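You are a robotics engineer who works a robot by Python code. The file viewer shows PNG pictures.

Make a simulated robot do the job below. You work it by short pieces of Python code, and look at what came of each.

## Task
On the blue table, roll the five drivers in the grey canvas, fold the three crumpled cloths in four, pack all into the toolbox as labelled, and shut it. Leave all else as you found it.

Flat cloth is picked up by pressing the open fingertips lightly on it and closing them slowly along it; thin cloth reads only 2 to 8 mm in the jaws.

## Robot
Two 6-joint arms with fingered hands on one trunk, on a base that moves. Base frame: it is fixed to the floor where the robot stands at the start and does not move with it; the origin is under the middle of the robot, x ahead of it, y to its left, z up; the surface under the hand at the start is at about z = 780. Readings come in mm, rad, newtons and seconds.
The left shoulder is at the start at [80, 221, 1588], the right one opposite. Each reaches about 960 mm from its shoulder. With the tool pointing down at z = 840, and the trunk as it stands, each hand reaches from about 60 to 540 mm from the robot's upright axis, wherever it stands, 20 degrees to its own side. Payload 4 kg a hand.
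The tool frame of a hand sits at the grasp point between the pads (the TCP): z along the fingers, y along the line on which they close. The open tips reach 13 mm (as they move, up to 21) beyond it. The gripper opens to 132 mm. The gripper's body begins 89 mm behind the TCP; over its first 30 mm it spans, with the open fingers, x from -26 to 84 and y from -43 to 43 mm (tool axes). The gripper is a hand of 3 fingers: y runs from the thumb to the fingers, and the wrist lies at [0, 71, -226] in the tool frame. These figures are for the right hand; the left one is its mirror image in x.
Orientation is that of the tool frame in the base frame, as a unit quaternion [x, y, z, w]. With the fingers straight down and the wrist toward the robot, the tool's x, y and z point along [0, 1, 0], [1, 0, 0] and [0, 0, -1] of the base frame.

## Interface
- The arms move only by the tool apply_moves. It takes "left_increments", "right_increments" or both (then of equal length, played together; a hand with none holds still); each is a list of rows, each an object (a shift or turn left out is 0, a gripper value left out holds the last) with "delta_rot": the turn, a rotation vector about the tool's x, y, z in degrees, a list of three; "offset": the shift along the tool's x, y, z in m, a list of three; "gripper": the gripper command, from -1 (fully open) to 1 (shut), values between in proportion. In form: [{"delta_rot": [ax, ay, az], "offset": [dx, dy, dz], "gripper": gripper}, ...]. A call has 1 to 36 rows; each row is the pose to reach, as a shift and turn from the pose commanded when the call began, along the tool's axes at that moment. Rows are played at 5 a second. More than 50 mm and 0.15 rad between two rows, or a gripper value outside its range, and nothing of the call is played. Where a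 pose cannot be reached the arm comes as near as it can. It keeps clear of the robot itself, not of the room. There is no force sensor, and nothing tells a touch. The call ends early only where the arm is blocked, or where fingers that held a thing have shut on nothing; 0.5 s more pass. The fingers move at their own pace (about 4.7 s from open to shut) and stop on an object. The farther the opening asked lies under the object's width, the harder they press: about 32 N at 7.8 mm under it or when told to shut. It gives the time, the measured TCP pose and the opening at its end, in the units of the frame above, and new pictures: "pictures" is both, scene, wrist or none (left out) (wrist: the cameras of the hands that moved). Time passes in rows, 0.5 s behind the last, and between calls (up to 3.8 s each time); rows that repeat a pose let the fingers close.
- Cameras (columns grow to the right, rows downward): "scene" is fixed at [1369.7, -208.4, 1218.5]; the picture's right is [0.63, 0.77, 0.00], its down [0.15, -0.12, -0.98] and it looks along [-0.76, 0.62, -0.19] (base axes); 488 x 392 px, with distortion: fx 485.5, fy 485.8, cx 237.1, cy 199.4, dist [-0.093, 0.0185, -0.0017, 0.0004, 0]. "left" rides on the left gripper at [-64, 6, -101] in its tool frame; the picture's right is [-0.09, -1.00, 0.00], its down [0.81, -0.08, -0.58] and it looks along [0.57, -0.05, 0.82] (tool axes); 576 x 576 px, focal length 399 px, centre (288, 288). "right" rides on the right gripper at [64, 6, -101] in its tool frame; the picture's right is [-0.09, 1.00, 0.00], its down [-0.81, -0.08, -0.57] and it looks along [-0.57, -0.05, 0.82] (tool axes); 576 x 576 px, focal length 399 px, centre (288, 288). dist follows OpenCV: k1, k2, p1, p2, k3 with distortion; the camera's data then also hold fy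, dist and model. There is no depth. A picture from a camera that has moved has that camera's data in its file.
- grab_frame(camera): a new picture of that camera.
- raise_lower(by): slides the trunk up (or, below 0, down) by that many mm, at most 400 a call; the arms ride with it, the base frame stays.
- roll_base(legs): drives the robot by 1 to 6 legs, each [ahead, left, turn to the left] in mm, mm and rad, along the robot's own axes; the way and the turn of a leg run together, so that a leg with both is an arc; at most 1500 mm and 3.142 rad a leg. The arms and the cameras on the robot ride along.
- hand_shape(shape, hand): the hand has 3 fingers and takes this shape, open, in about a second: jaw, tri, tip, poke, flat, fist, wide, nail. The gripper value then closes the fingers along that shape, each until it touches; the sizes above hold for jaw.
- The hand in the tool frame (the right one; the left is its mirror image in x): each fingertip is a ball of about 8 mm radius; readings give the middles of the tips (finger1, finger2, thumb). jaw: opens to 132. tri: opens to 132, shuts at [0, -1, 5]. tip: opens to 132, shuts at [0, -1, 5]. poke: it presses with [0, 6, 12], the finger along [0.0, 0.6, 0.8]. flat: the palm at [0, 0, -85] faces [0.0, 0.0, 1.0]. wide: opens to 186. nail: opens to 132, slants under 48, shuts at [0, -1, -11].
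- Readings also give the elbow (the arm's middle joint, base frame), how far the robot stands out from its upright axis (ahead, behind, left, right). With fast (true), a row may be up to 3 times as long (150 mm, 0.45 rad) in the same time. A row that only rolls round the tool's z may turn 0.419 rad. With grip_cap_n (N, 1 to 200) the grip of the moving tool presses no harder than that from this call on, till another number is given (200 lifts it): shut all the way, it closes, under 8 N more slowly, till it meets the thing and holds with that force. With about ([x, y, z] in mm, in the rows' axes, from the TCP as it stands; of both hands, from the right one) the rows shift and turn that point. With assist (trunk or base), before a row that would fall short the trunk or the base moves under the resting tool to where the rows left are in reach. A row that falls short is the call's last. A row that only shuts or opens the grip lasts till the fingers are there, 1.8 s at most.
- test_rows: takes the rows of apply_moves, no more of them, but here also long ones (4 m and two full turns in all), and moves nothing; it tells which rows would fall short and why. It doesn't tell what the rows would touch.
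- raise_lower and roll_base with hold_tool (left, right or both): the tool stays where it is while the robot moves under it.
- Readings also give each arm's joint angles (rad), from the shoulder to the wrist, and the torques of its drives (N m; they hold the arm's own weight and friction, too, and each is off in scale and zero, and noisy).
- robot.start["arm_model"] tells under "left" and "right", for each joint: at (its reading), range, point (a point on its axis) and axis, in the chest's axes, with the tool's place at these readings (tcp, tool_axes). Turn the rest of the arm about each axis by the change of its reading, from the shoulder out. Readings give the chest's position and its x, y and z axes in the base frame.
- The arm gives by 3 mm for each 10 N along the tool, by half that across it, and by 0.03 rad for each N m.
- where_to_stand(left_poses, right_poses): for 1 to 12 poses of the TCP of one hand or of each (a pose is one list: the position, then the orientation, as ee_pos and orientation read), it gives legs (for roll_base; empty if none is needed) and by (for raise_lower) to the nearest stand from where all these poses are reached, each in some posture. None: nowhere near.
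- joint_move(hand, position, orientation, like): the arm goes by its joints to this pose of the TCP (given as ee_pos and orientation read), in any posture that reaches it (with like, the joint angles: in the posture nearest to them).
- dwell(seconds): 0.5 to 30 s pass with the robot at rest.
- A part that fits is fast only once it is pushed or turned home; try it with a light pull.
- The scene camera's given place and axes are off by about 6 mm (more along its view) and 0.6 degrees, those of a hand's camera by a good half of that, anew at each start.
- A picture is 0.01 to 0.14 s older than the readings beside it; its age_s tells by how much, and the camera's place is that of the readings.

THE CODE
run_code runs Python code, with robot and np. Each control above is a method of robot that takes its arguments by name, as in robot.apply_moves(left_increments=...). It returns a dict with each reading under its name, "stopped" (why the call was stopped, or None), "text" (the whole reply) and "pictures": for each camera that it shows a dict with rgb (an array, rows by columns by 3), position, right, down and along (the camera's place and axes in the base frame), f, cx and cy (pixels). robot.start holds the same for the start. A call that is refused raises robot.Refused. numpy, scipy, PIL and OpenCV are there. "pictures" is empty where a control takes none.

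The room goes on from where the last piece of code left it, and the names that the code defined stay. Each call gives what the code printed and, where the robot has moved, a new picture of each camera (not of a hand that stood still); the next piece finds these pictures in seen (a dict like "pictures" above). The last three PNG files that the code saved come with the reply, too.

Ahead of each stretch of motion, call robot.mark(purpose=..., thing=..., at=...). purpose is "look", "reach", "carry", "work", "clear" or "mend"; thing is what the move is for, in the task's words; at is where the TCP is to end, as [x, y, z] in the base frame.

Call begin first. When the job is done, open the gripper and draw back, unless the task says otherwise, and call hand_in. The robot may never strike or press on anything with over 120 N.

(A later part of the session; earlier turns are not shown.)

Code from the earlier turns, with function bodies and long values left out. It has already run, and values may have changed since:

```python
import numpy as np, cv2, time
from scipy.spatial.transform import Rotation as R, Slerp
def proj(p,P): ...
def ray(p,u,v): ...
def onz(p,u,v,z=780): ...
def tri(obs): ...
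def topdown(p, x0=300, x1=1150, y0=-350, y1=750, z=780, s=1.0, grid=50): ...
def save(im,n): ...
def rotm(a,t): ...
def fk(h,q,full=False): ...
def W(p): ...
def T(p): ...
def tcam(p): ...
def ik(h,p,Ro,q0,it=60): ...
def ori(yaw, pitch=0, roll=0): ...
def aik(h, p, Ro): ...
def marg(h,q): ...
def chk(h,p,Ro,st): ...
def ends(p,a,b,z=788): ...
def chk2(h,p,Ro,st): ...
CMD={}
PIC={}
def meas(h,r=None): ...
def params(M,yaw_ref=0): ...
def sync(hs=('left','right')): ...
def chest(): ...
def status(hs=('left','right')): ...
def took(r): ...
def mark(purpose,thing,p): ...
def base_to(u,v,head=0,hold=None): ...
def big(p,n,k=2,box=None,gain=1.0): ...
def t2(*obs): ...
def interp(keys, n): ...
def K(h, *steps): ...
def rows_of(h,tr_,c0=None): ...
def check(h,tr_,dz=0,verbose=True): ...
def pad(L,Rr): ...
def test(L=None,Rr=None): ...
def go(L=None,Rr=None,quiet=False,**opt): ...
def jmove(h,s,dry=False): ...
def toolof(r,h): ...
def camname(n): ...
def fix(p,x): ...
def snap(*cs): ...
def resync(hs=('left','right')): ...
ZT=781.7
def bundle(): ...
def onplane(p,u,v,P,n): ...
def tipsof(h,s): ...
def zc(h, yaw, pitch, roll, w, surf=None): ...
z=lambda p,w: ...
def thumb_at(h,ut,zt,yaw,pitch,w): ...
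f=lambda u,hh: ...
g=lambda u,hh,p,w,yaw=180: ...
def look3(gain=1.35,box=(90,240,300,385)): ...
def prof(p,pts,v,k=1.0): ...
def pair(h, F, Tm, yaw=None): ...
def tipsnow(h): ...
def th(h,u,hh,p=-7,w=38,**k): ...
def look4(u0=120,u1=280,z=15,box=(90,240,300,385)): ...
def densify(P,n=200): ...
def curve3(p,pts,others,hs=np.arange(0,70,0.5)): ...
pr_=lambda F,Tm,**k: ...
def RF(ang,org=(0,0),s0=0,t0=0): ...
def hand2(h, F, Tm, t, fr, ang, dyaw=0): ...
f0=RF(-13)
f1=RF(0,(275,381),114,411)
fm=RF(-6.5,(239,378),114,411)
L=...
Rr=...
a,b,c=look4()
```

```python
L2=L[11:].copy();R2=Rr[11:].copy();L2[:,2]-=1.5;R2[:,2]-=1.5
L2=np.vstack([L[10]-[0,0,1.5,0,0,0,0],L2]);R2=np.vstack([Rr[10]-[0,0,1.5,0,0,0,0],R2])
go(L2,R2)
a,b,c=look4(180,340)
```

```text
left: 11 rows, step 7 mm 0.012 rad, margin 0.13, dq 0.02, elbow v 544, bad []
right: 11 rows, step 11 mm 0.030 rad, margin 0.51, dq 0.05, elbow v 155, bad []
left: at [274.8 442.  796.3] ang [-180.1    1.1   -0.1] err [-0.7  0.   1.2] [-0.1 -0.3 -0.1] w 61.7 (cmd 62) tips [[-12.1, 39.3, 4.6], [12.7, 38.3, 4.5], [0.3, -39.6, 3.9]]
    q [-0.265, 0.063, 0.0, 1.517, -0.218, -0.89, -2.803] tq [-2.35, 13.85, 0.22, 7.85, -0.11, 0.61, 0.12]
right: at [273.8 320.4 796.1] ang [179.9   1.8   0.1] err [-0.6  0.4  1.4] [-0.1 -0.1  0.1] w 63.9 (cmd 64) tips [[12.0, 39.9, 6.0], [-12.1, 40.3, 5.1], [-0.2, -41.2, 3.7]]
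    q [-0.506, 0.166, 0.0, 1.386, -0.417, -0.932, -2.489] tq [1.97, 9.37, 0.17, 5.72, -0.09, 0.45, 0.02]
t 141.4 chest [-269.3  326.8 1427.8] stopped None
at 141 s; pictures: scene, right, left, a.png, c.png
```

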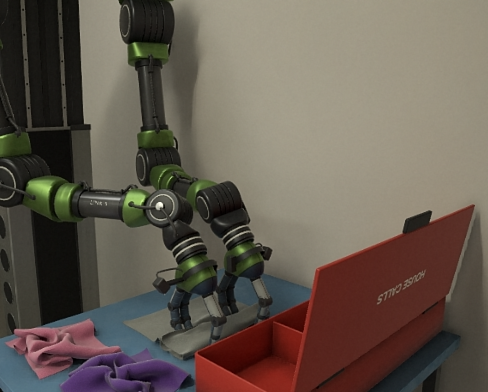

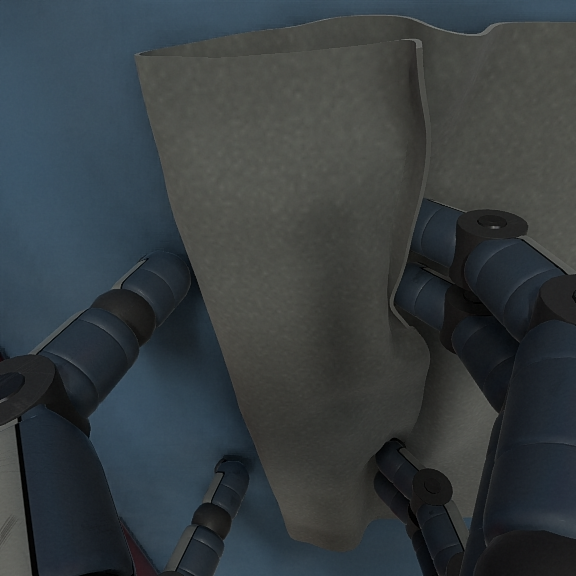

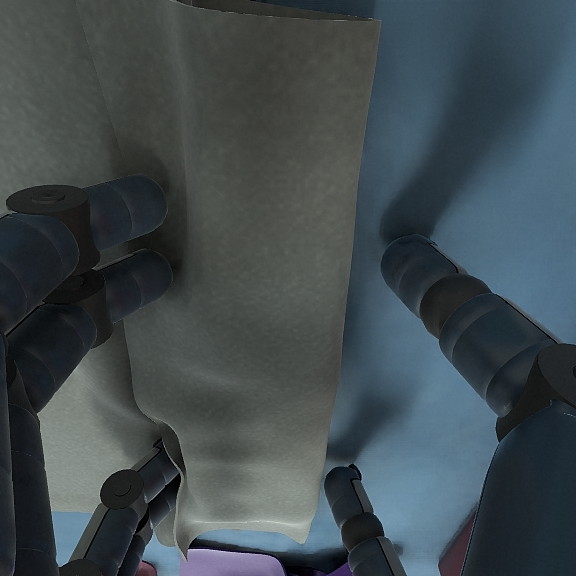

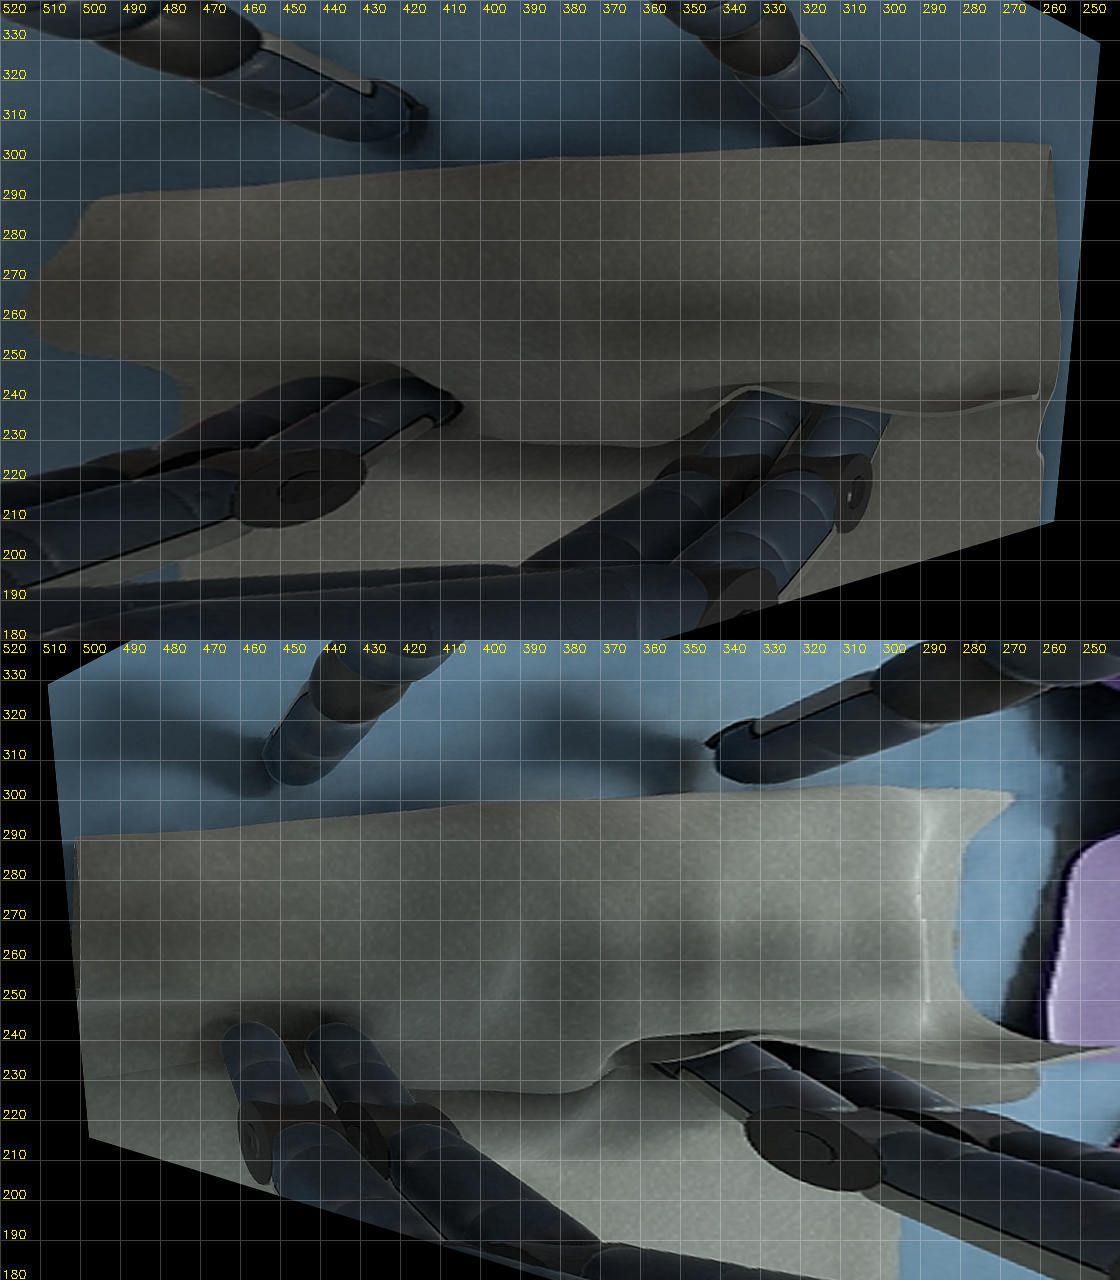

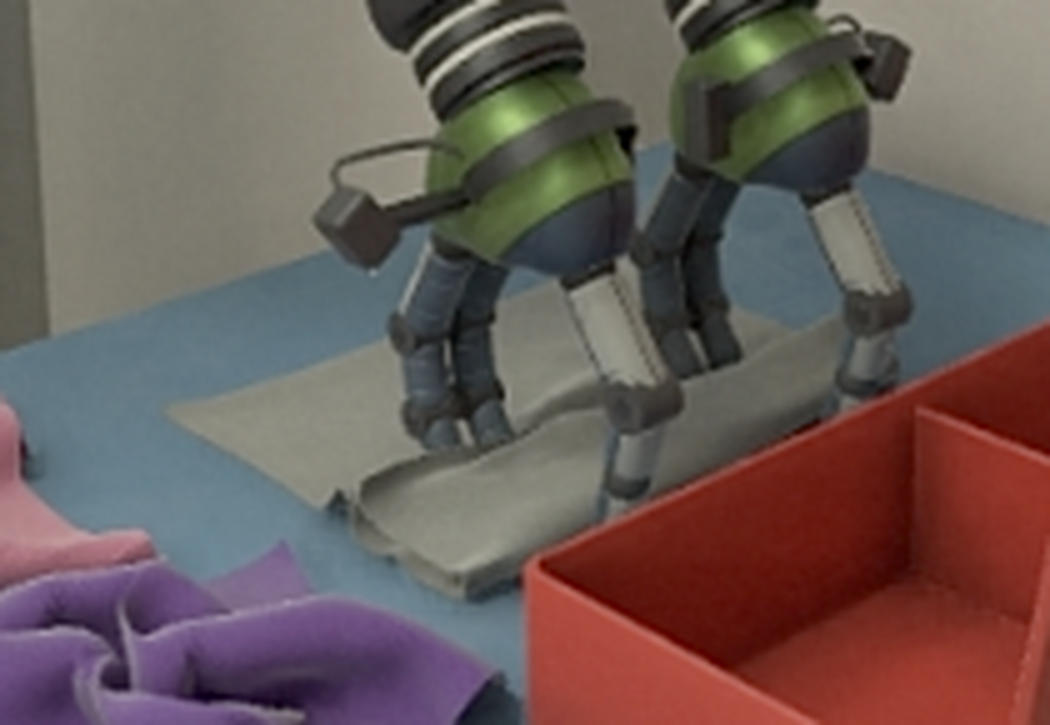

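```python
for h in CMD: CMD[h][2]+=0
def tq(h,u,hh,p=-6,w=56,**k): return dict(w=w,**thumb_at(h,u,ZT+hh,180,p,w),**k)
Rr=K('right',(1,dict(dz=4)),(3,dict(w=72,du=-6,dz=4,pitch=0)),(3,tq('right',309,21,-10,66,v=322)),(2,tq('right',304,18.5,-10,62)),(3,tq('right',283,22.7,-8,56)),(2,tq('right',270,22,-8,56)))
L=K('left',(1,dict(dz=4)),(3,dict(dz=4,pitch=-2)),(3,tq('left',301,21,-10,60,v=442)),(2,tq('left',296,18.5,-10,58)),(3,tq('left',275,22.7,-8,56)),(2,tq('left',262,22,-8,56)))
mark('work','canvas',Rr[-1])
go(L,Rr)
a,b,c=look4(160,320)
```

```text
left: 14 rows, step 8 mm 0.061 rad, margin 0.13, dq 0.07, elbow v 533, bad []
right: 14 rows, step 8 mm 0.080 rad, margin 0.38, dq 0.07, elbow v 168, bad []
left: at [227.2 441.1 814.3] ang [-180.    -7.7    0. ] err [ 0.8 -0.9  1.7] [-0.   0.3  0. ] w 57.0 (cmd 56) tips [[-12.1, 35.9, 5.4], [11.8, 35.8, 4.3], [0.1, -37.0, 4.3]]
    q [-0.276, 0.024, 0.0, 1.639, -0.161, -1.121, -2.84] tq [-2.57, 10.37, 0.41, 7.33, -0.02, -0.2, 0.14]
right: at [234.2 322.2 814.4] ang [179.8  -7.4   0.2] err [-0.2  0.2  1.8] [-0.2  0.6  0.2] w 55.9 (cmd 56) tips [[11.8, 35.6, 4.3], [-11.8, 35.7, 4.8], [-0.1, -37.9, 3.5]]
    q [-0.513, 0.154, 0.0, 1.484, -0.297, -1.145, -2.569] tq [-0.5, 7.18, -0.08, 5.62, 0.2, -0.19, 0.07]
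t 144.8 chest [-268.7  326.8 1427.8] stopped None
at 145 s; pictures: scene, right, left, a.png, c.png
```

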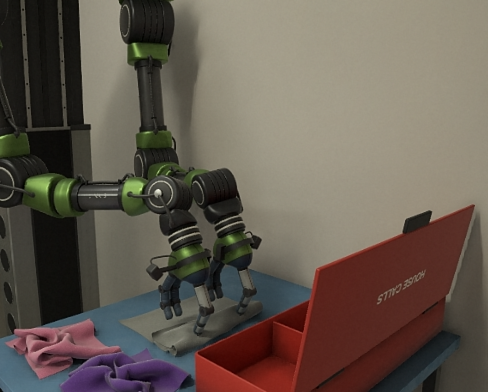

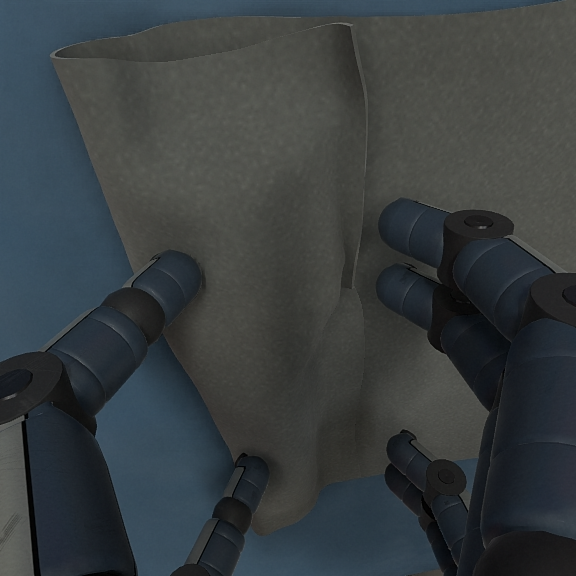

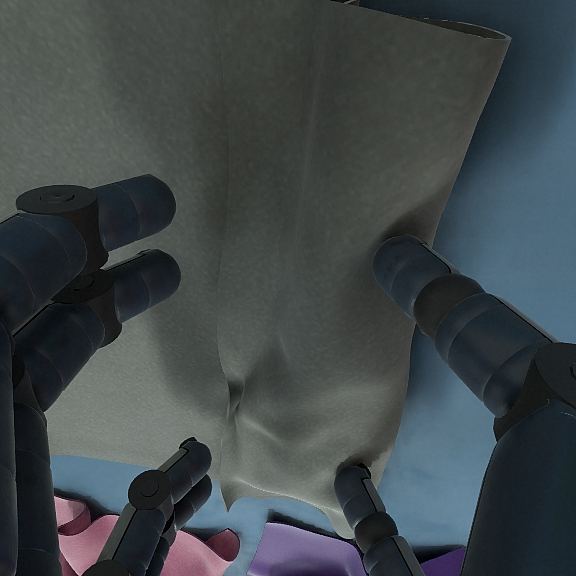

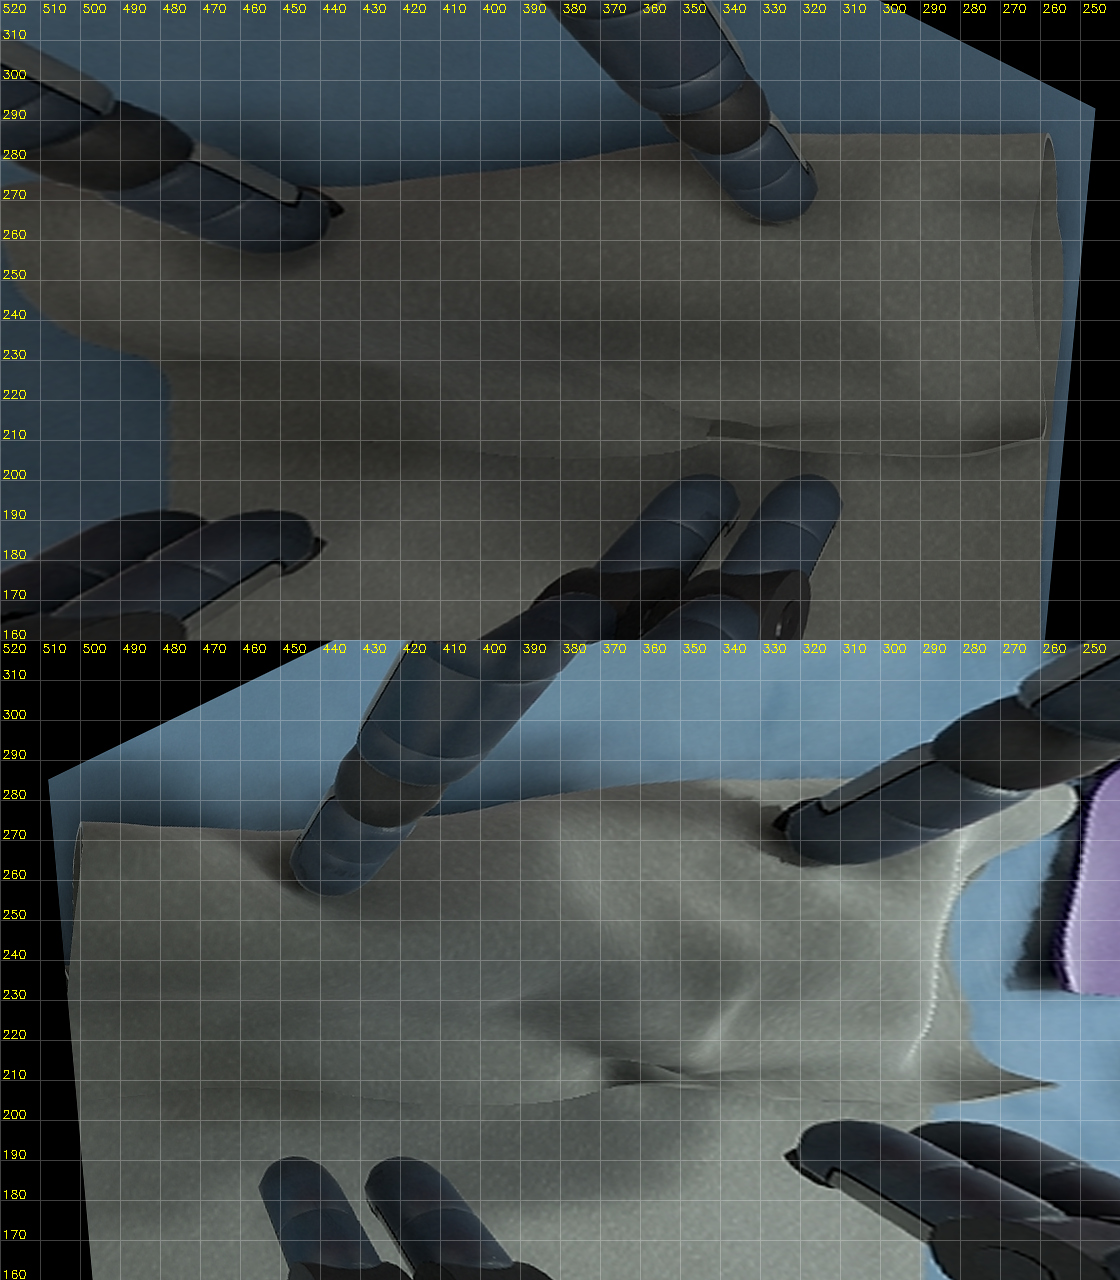

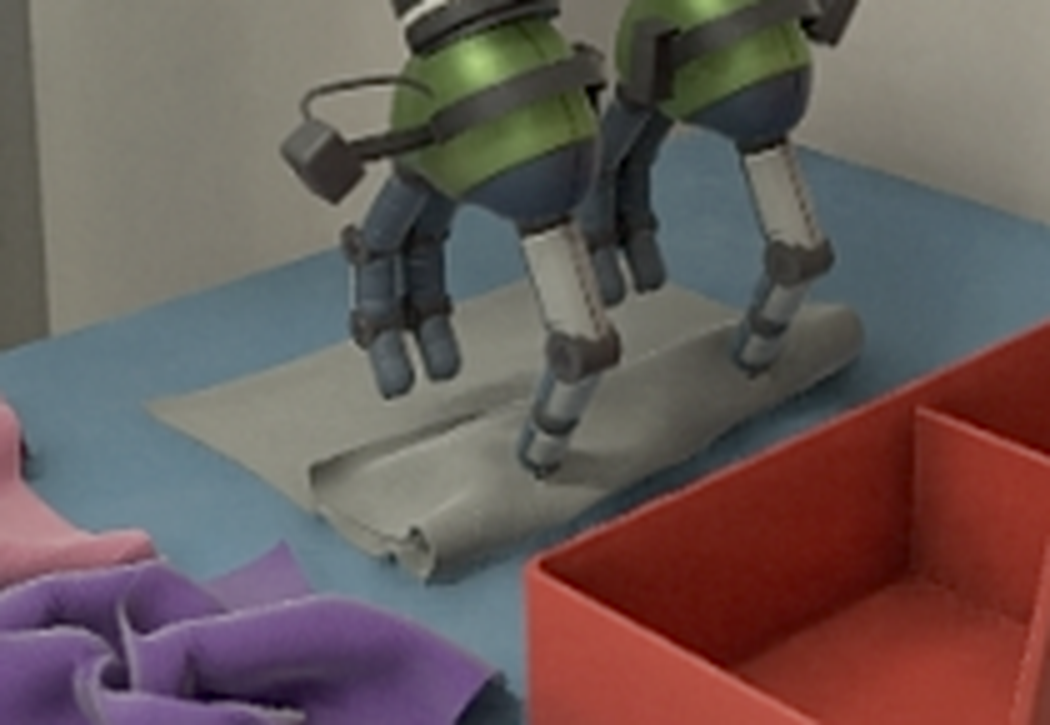

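```python
fT=RF(0)
def h2(h,F,Tm,v): return hand2(h,F,Tm,v,fT,0)
Rr=K('right',(4,h2('right',(215,31),(270,23),322)),(4,h2('right',(214,8.6),(269,22.3),322)),(6,h2('right',(214,8.3),(245,23),322)))
L=K('left',(4,h2('left',(212,29),(262,23),442)),(4,h2('left',(212,8.8),(261,22.5),442)),(6,h2('left',(212,8.5),(241,23),442)))
go(L,Rr)
a,b,c=look4(160,320)
```

```text
left: 14 rows, step 4 mm 0.132 rad, margin 0.15, dq 0.16, elbow v 567, bad []
right: 14 rows, step 4 mm 0.131 rad, margin 0.41, dq 0.14, elbow v 159, bad []
left: at [224.5 441.1 802.2] ang [-180.1   24.9   -0.2] err [ 0.2 -0.9  0.9] [-0.1  0.1 -0.2] w 15.3 (cmd 16) tips [[-12.3, 16.3, 5.4], [11.9, 15.4, 5.4], [0.5, -20.6, 5.2]]
    q [-0.394, -0.257, 0.0, 1.709, -0.82, -0.49, -2.21] tq [-2.7, 5.26, 0.13, 8.92, -0.28, 0.13, 0.06]
right: at [227.3 322.2 802.1] ang [180.1  23.9   0. ] err [-0.   0.2  0.9] [0.1 0.2 0. ] w 13.4 (cmd 18) tips [[11.8, 11.9, 3.9], [-11.6, 12.3, 3.8], [0.4, -12.3, 3.6]]
    q [-0.689, -0.098, 0.0, 1.571, -0.997, -0.747, -1.948] tq [0.8, 5.37, -0.86, 5.41, -0.21, 0.08, -0.08]
t 148.2 chest [-269.4  326.8 1427.7] stopped None
at 149 s; pictures: scene, right, left, a.png, c.png
```

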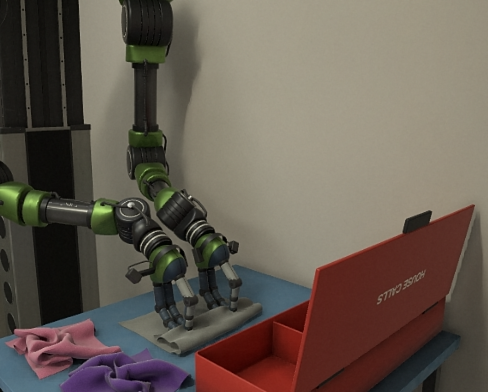

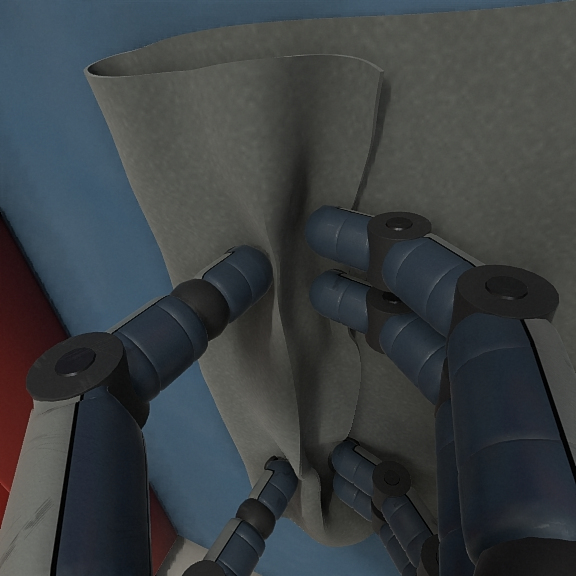

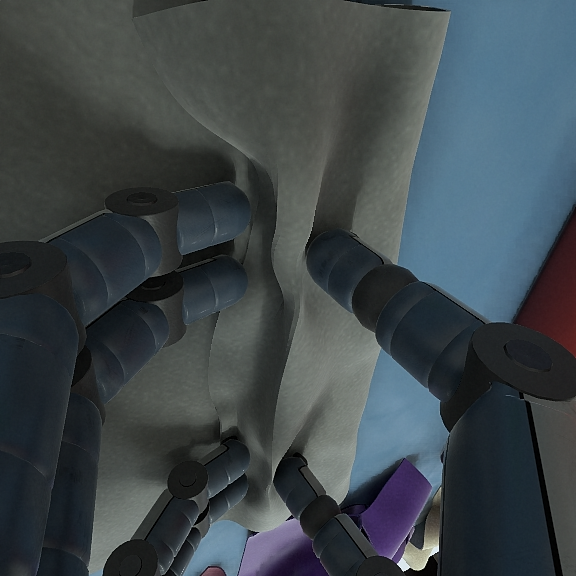

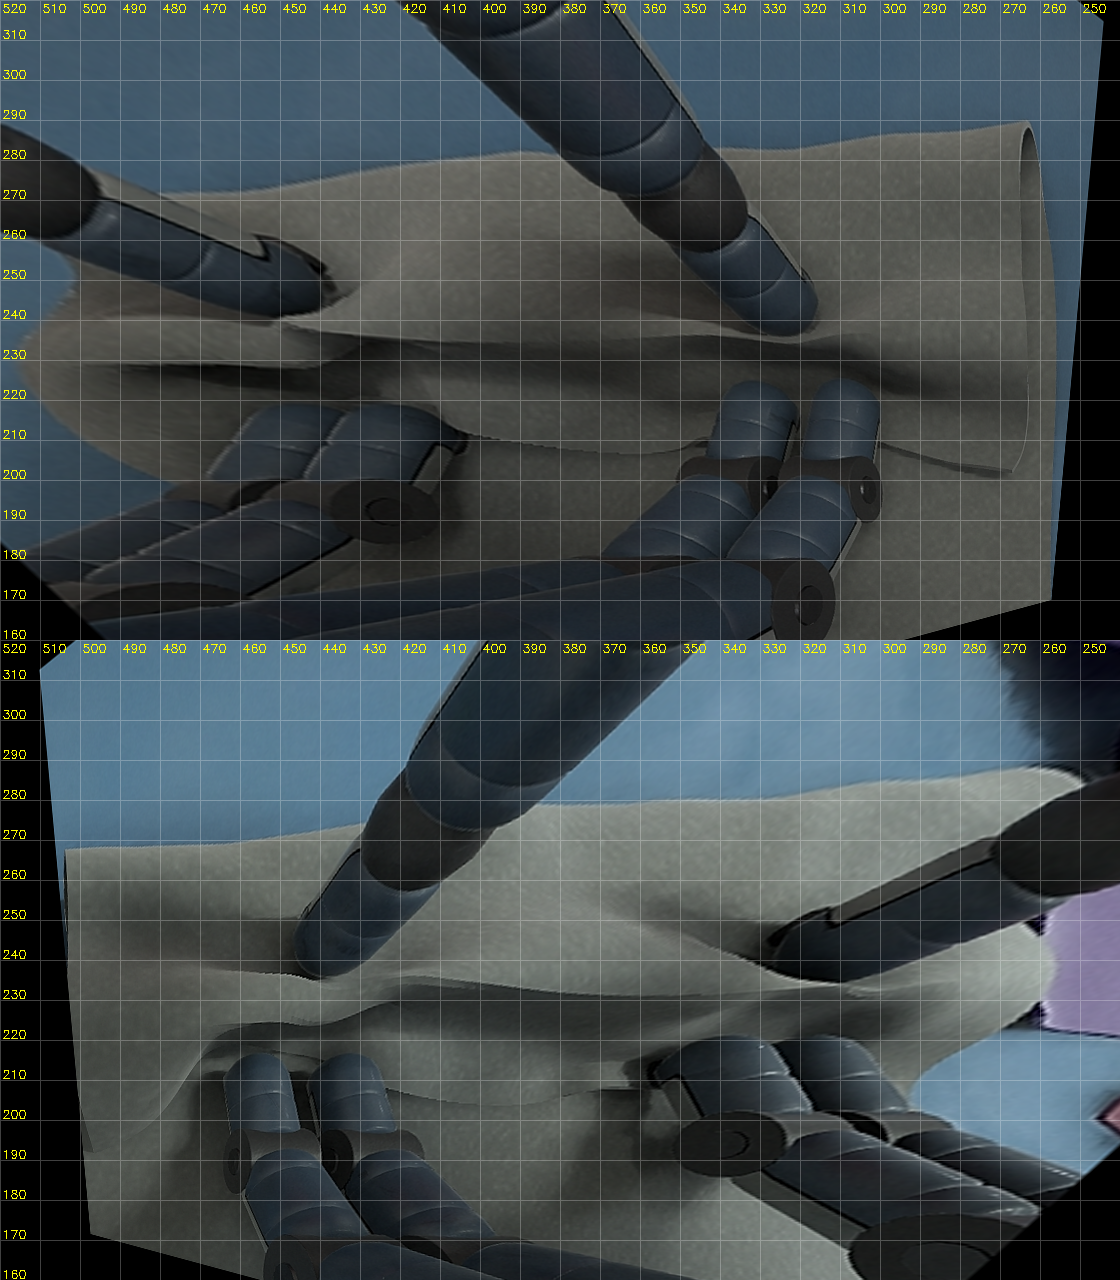

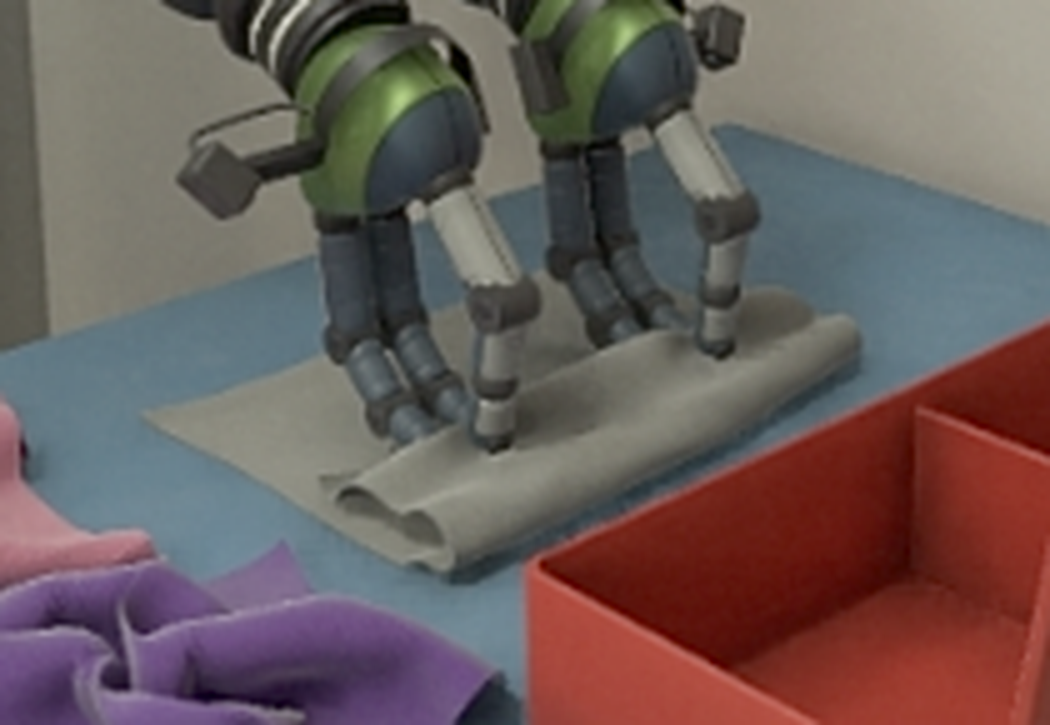

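```python
def stroke(h,ur,top,adv,v,n0=None,w=40,p=-8):
    # thumb goes behind the top of the roll (rear face at ur, surface height top) and rolls it adv toward the robot
    u0=ur+1
    return [(n0 or 5,tq(h,u0-3,top+19,p,w,v=v)),(2,tq(h,u0,top+4,p,w)),(2,tq(h,u0-16,top+5,p,w)),(max(2,int(np.ceil((2*adv-16)/9))),tq(h,u0-2*adv,top+4.3,p,w))]
Rr=K('right',(3,h2('right',(202,24),(246,36),322)),*stroke('right',281,16.3,30,322,5))
L=K('left',(3,h2('left',(200,24),(242,36),442)),*stroke('left',271,16.3,27,442,5))
go(L,Rr)
a,b,c=look4(140,300)
```

```text
left: 17 rows, step 10 mm 0.103 rad, margin 0.14, dq 0.14, elbow v 565, bad []
right: 17 rows, step 11 mm 0.100 rad, margin 0.40, dq 0.12, elbow v 161, bad []
left: at [191.5 441.8 811.5] ang [-179.9   -7.5    0.2] err [ 1.2 -0.2  1.4] [0.1 0.5 0.2] w 38.4 (cmd 40) tips [[-11.9, 28.1, 5.8], [11.8, 28.2, 4.9], [-0.4, -29.6, 3.6]]
    q [-0.305, -0.066, 0.0, 1.73, -0.182, -1.124, -2.805] tq [-3.02, 8.45, 0.11, 7.58, 0.02, -0.31, 0.08]
right: at [196.2 322.2 813. ] ang [180.1  -7.4   0.2] err [1.9 0.2 2.9] [0.1 0.6 0.2] w 39.4 (cmd 40) tips [[11.9, 28.3, 5.4], [-12.8, 27.5, 4.8], [0.0, -29.1, 4.1]]
    q [-0.557, 0.065, 0.0, 1.588, -0.312, -1.173, -2.532] tq [-0.47, 5.0, -0.66, 4.66, 0.22, -0.47, -0.13]
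t 153.0 chest [-268.8  326.8 1427.8] stopped None
at 153 s; pictures: scene, right, left, a.png, c.png
```

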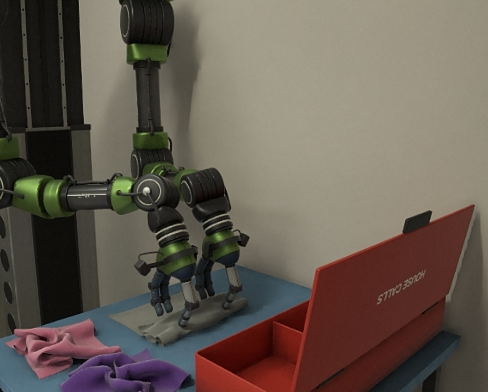

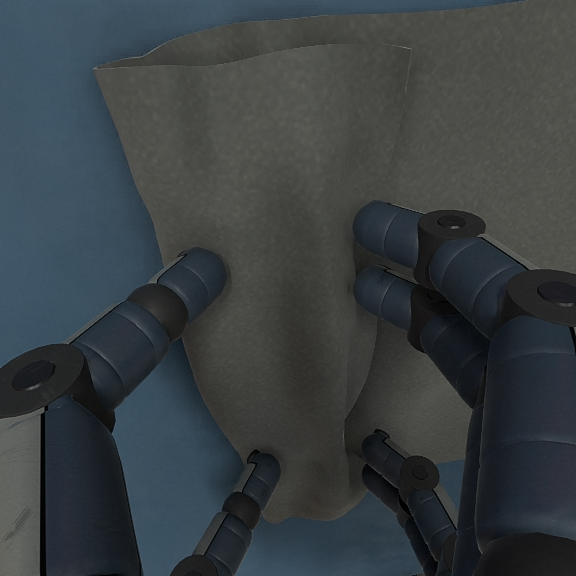

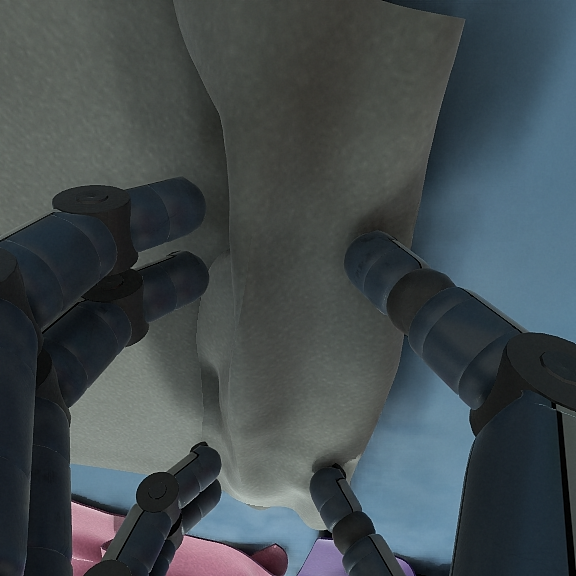

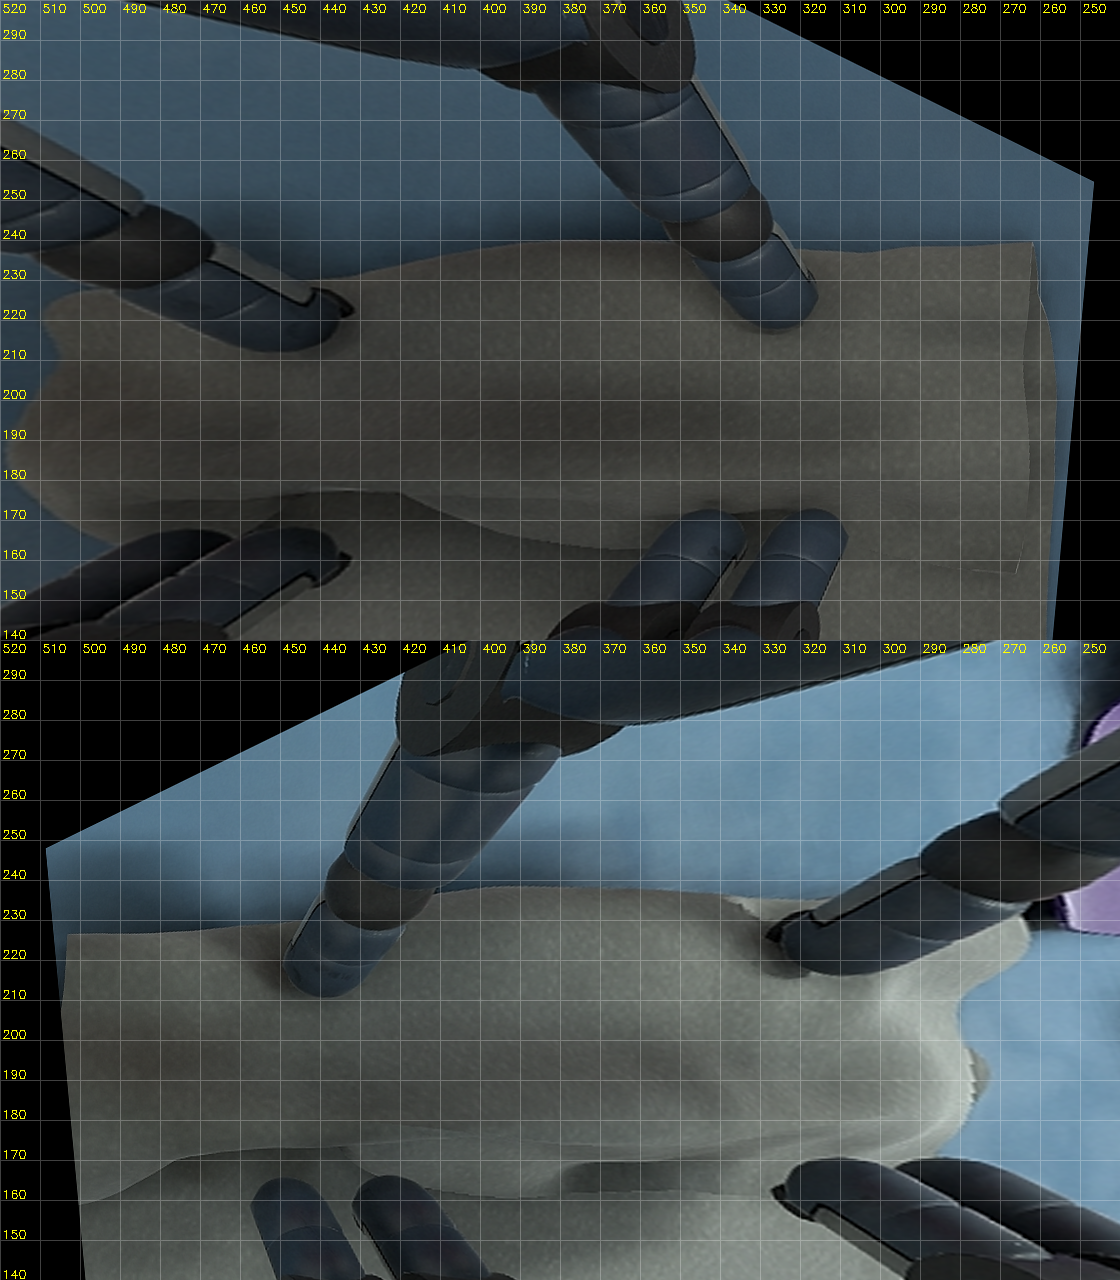

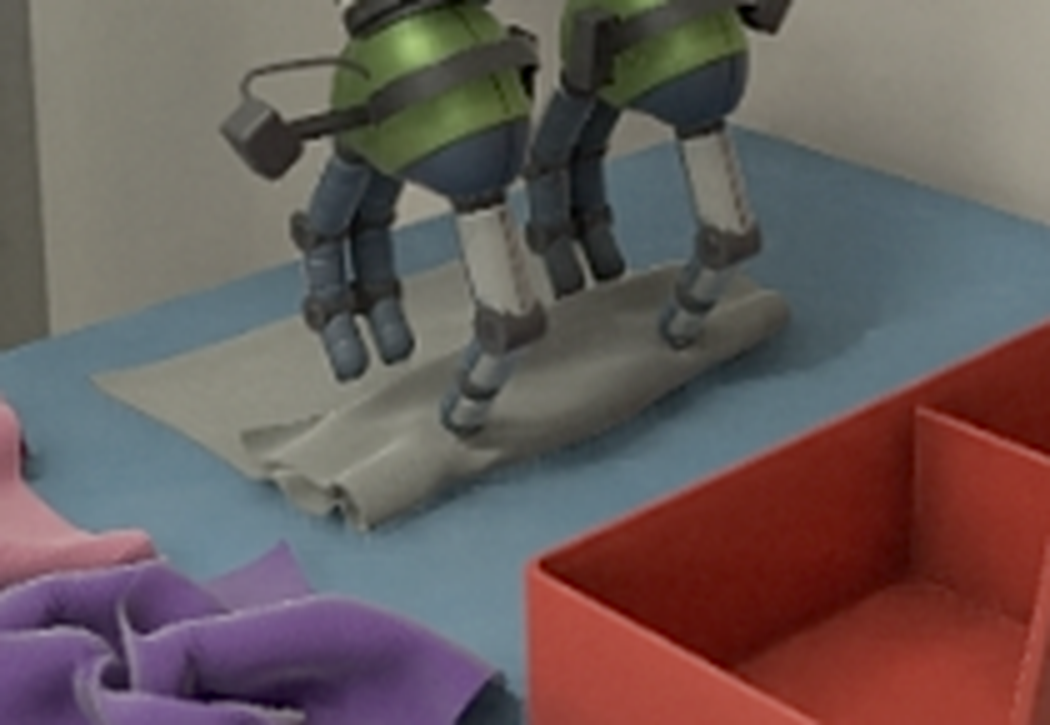

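```python
def cyc1(h,f,rear,v,n0=6):
    return [(2,dict(dz=12)),(n0,h2(h,(f-2,30),(rear+13,33),v)),(3,h2(h,(f,8.6),(rear+11,10.5),v)),(3,h2(h,(f,8.4),(rear-1,12),v)),(3,h2(h,(f,8.4),(f+0.5*(rear-f)+21,19.5),v)),(3,h2(h,(f,8.4),(f+43,29),v)),(3,h2(h,(f,8.6),(f+30,36),v))]
Rr=K('right',*cyc1('right',168,237,324));L=K('left',*cyc1('left',167,229,442))
test(L,Rr)
go(L,Rr,grip_cap_n=10)
print(tipsnow('right'),tipsnow('left'))
a,b,c=look4(120,280,20)
```

```text
left: 23 rows, step 10 mm 0.114 rad, margin 0.18, dq 0.37, elbow v 606, bad []
right: 23 rows, step 10 mm 0.113 rad, margin 0.46, dq 0.21, elbow v 140, bad []
every row is in reach
left fingertips at the last pose, as now bent (base frame): [[550.0, 376.0, 784.0], [552.0, 352.0, 784.0], [593.0, 368.0, 822.0]]
right fingertips at the last pose, as now bent (base frame): [[566.0, 235.0, 785.0], [563.0, 259.0, 785.0], [607.0, 251.0, 823.0]]
left: 23 rows, step 10 mm 0.114 rad, margin 0.18, dq 0.37, elbow v 606, bad []
right: 23 rows, step 10 mm 0.113 rad, margin 0.46, dq 0.21, elbow v 140, bad []
STOPPED stopped in row 23 (left hand): the held thing left the tool; the commanded pose is now the measured one
left: at [177.9 441.2 806.5] ang [-180.3   41.     0. ] err [-0.9 -0.8 -0.6] [-0.3  0.   0. ] w 24.5 (cmd 24) tips [[-12.3, 19.8, 6.0], [11.9, 19.5, 4.4], [0.7, -20.8, 4.6]]
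    q [-0.569, -0.417, 0.0, 1.682, -1.763, -0.569, -1.25] tq [-2.87, 2.96, 0.12, 9.09, -0.53, -0.47, -0.02]
right: at [178.9 324.2 806.7] ang [180.1  41.2   0. ] err [-1.   0.2 -0.4] [0.1 0.2 0. ] w 20.7 (cmd 24) tips [[11.8, 16.0, 4.6], [-11.6, 16.9, 3.1], [0.5, -14.8, 3.2]]
    q [-0.918, -0.223, 0.0, 1.538, -1.578, -0.904, -1.365] tq [-0.11, 3.63, 0.29, 6.29, -0.4, -0.34, 0.05]
t 158.2 chest [-269.5  327.  1427.7] stopped stopped in row 23 (left hand): the held thing left the tool; the commanded pose is now the measured one
Traceback (most recent call last):
  File "code65", line 6, in <module>
    go(L,Rr,grip_cap_n=10)
    ~~^^^^^^^^^^^^^^^^^^^^
  File "code8", line 76, in go
    print('STOPPED',r['stopped']);status([h for h,_ in hs]);raise RuntimeError('stopped')
                                                            ^^^^^^^^^^^^^^^^^^^^^^^^^^^^^
RuntimeError: stopped
at 159 s; pictures: scene, right, left
```

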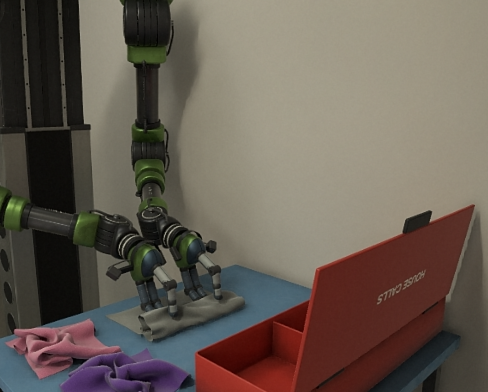

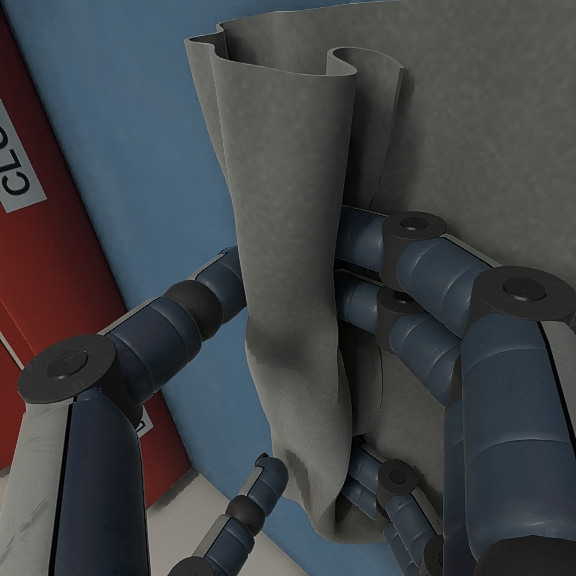

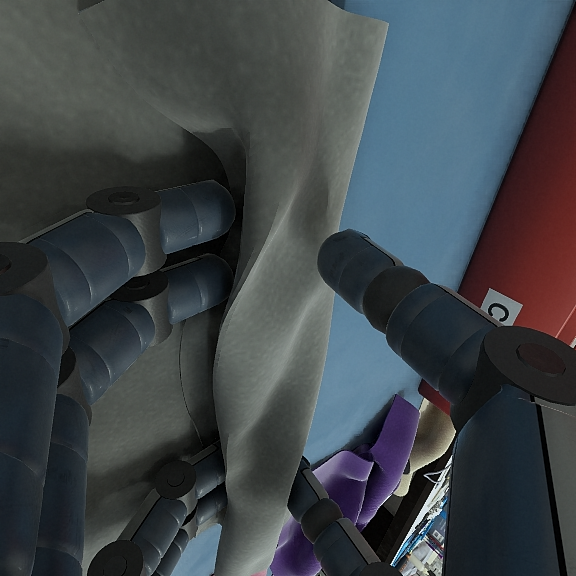

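```python
sync()
print(tipsnow('right'),tipsnow('left'))
a,b,c=look3(1.4)
```

```text
[[169.9, 312.4, 11.0], [168.2, 335.8, 11.5], [192.1, 323.8, 32.3]] [[167.0, 453.7, 7.3], [166.0, 429.5, 8.6], [196.6, 440.4, 35.0]]
at 159 s; pictures: a.png, b.png, c.png
```

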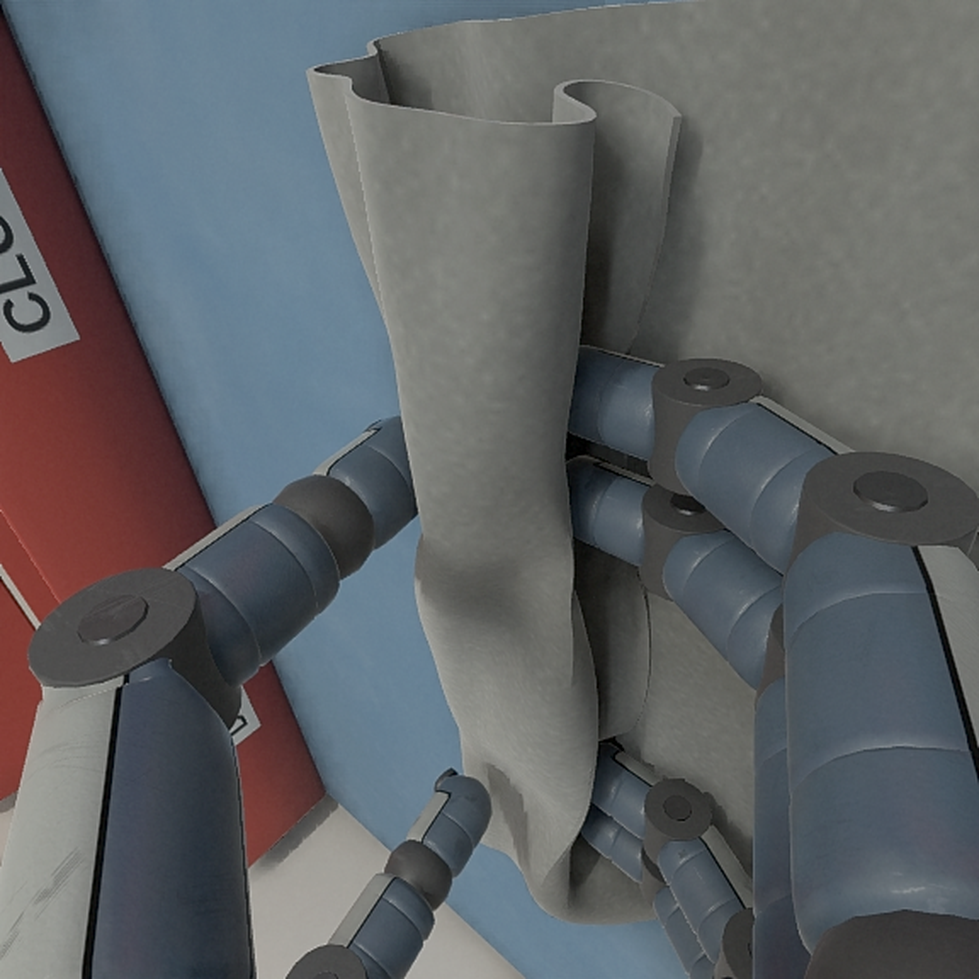

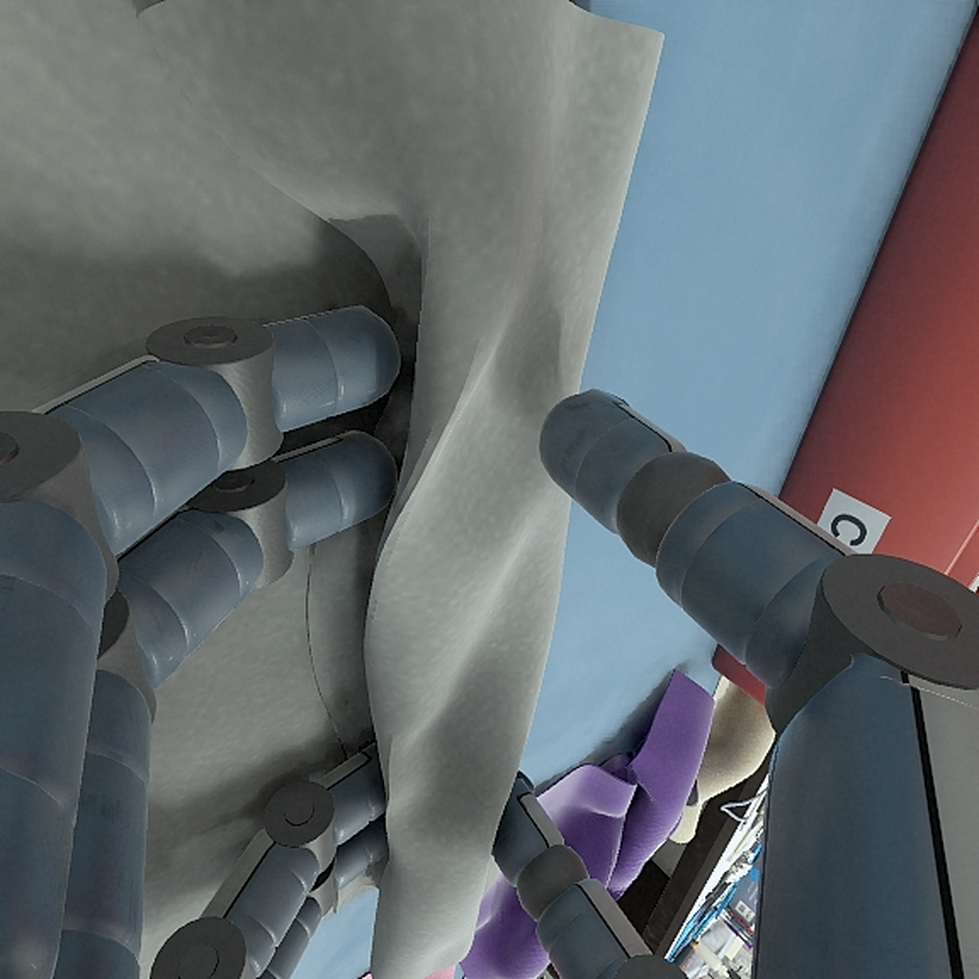

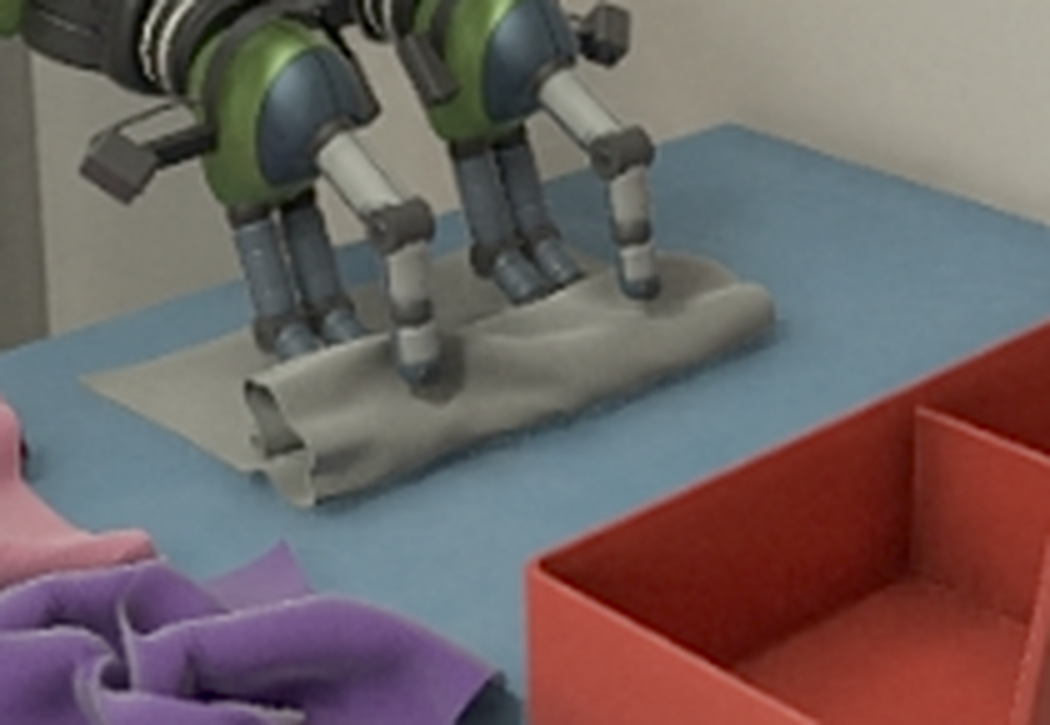

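```python
def sp(x,y,h=0,box=(90,240),k=5): return (onz(PIC['scene'],box[0]+x/k,box[1]+y/k,ZT+h)-[0,0,ZT]).round(0).tolist()
print('rear foot',[sp(*p) for p in((307,507),(380,480),(450,447),(560,415),(680,368),(770,335))])
print('near corner',sp(78,378,1))
print('rear silhouette left cam',[(onz(b,x/1.7,y/1.7,ZT+12)).round(0).tolist() for x,y in((663,37),(620,230),(585,380),(560,580),(525,740))])
print('flap edge left cam',[(onz(b,x/1.7,y/1.7,ZT+3)).round(0).tolist() for x,y in((138,12),(210,130),(330,220),(385,290),(312,550),(310,640),(345,750))])
print('flap edge right cam',[(onz(a,x/1.7,y/1.7,ZT+3)).round(0).tolist() for x,y in((680,118),(660,250),(635,350),(648,620),(635,720))])
Rr=K('right',(4,h2('right',(154,11),(185,33),324)),(3,h2('right',(136,16),(172,30),324)),(3,h2('right',(118,22),(158,25),324)))
L=K('left',(4,h2('left',(158,14),(204,25),442)),(3,h2('left',(142,18),(184,23.5),442)),(3,h2('left',(122,22),(162,22.5),442)))
go(L,Rr)
a,b,c=look4(100,260,20)
```

```text
rear foot [[209.0, 260.0, 0.0], [211.0, 294.0, 0.0], [207.0, 331.0, 0.0], [216.0, 381.0, 0.0], [217.0, 448.0, 0.0], [220.0, 500.0, 0.0]]
near corner [49.0, 257.0, 1.0]
rear silhouette left cam [[223.0, 500.0, 794.0], [222.0, 469.0, 794.0], [220.0, 437.0, 794.0], [225.0, 376.0, 794.0], [223.0, 305.0, 794.0]]
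flap edge left cam [[141.0, 497.0, 785.0], [148.0, 486.0, 785.0], [164.0, 473.0, 785.0], [174.0, 461.0, 785.0], [157.0, 413.0, 785.0], [155.0, 389.0, 785.0], [162.0, 345.0, 785.0]]
flap edge right cam [[158.0, 270.0, 785.0], [160.0, 288.0, 785.0], [164.0, 306.0, 785.0], [159.0, 369.0, 785.0], [161.0, 406.0, 785.0]]
left: 10 rows, step 8 mm 0.152 rad, margin 0.31, dq 0.49, elbow v 601, bad []
Traceback (most recent call last):
  File "code67", line 10, in <module>
    go(L,Rr)
    ~~^^^^^^
  File "code8", line 70, in go
    for h,x in hs: assert check(h,x,verbose=not quiet),'step too long'
                          ~~~~~^^^^^^^^^^^^^^^^^^^^^^^
AssertionError: step too long
at 159 s; pictures: none, as the robot has not moved
```

```python
Rr=K('right',(5,h2('right',(154,11),(185,33),324)),(3,h2('right',(136,16),(172,30),324)),(3,h2('right',(118,22),(158,25),324)))
L=K('left',(5,h2('left',(158,12),(204,26),442)),(3,h2('left',(142,17),(184,23.5),442)),(3,h2('left',(122,22),(162,22.5),442)))
go(L,Rr)
a,b,c=look4(100,260,20)
```

```text
left: 11 rows, step 8 mm 0.106 rad, margin 0.31, dq 0.33, elbow v 603, bad []
right: 11 rows, step 6 mm 0.116 rad, margin 0.70, dq 0.16, elbow v 98, bad []
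left: at [142.  441.9 809. ] ang [-180.    -0.7   -0.1] err [ 0.4 -0.1  0.6] [ 0.   0.1 -0.1] w 20.1 (cmd 24) tips [[-11.9, 17.3, 4.8], [11.7, 16.2, 4.5], [0.1, -16.8, 2.7]]
    q [-0.382, -0.258, 0.0, 1.883, -0.283, -0.993, -2.683] tq [-2.54, 6.93, 0.37, 8.91, -0.1, 0.21, 0.02]
right: at [137.6 323.9 809.6] ang [179.9   2.8   0. ] err [ 0.2 -0.1  0. ] [-0.1 -0.1  0. ] w 23.6 (cmd 24) tips [[12.4, 20.4, 4.5], [-11.6, 18.7, 5.3], [-0.4, -20.8, 3.4]]
    q [-0.726, -0.141, 0.0, 1.766, -0.539, -1.086, -2.29] tq [0.05, 5.17, -0.02, 6.49, -0.21, 0.19, 0.14]
t 161.9 chest [-269.2  326.8 1427.7] stopped None
at 162 s; pictures: scene, right, left, a.png, c.png
```

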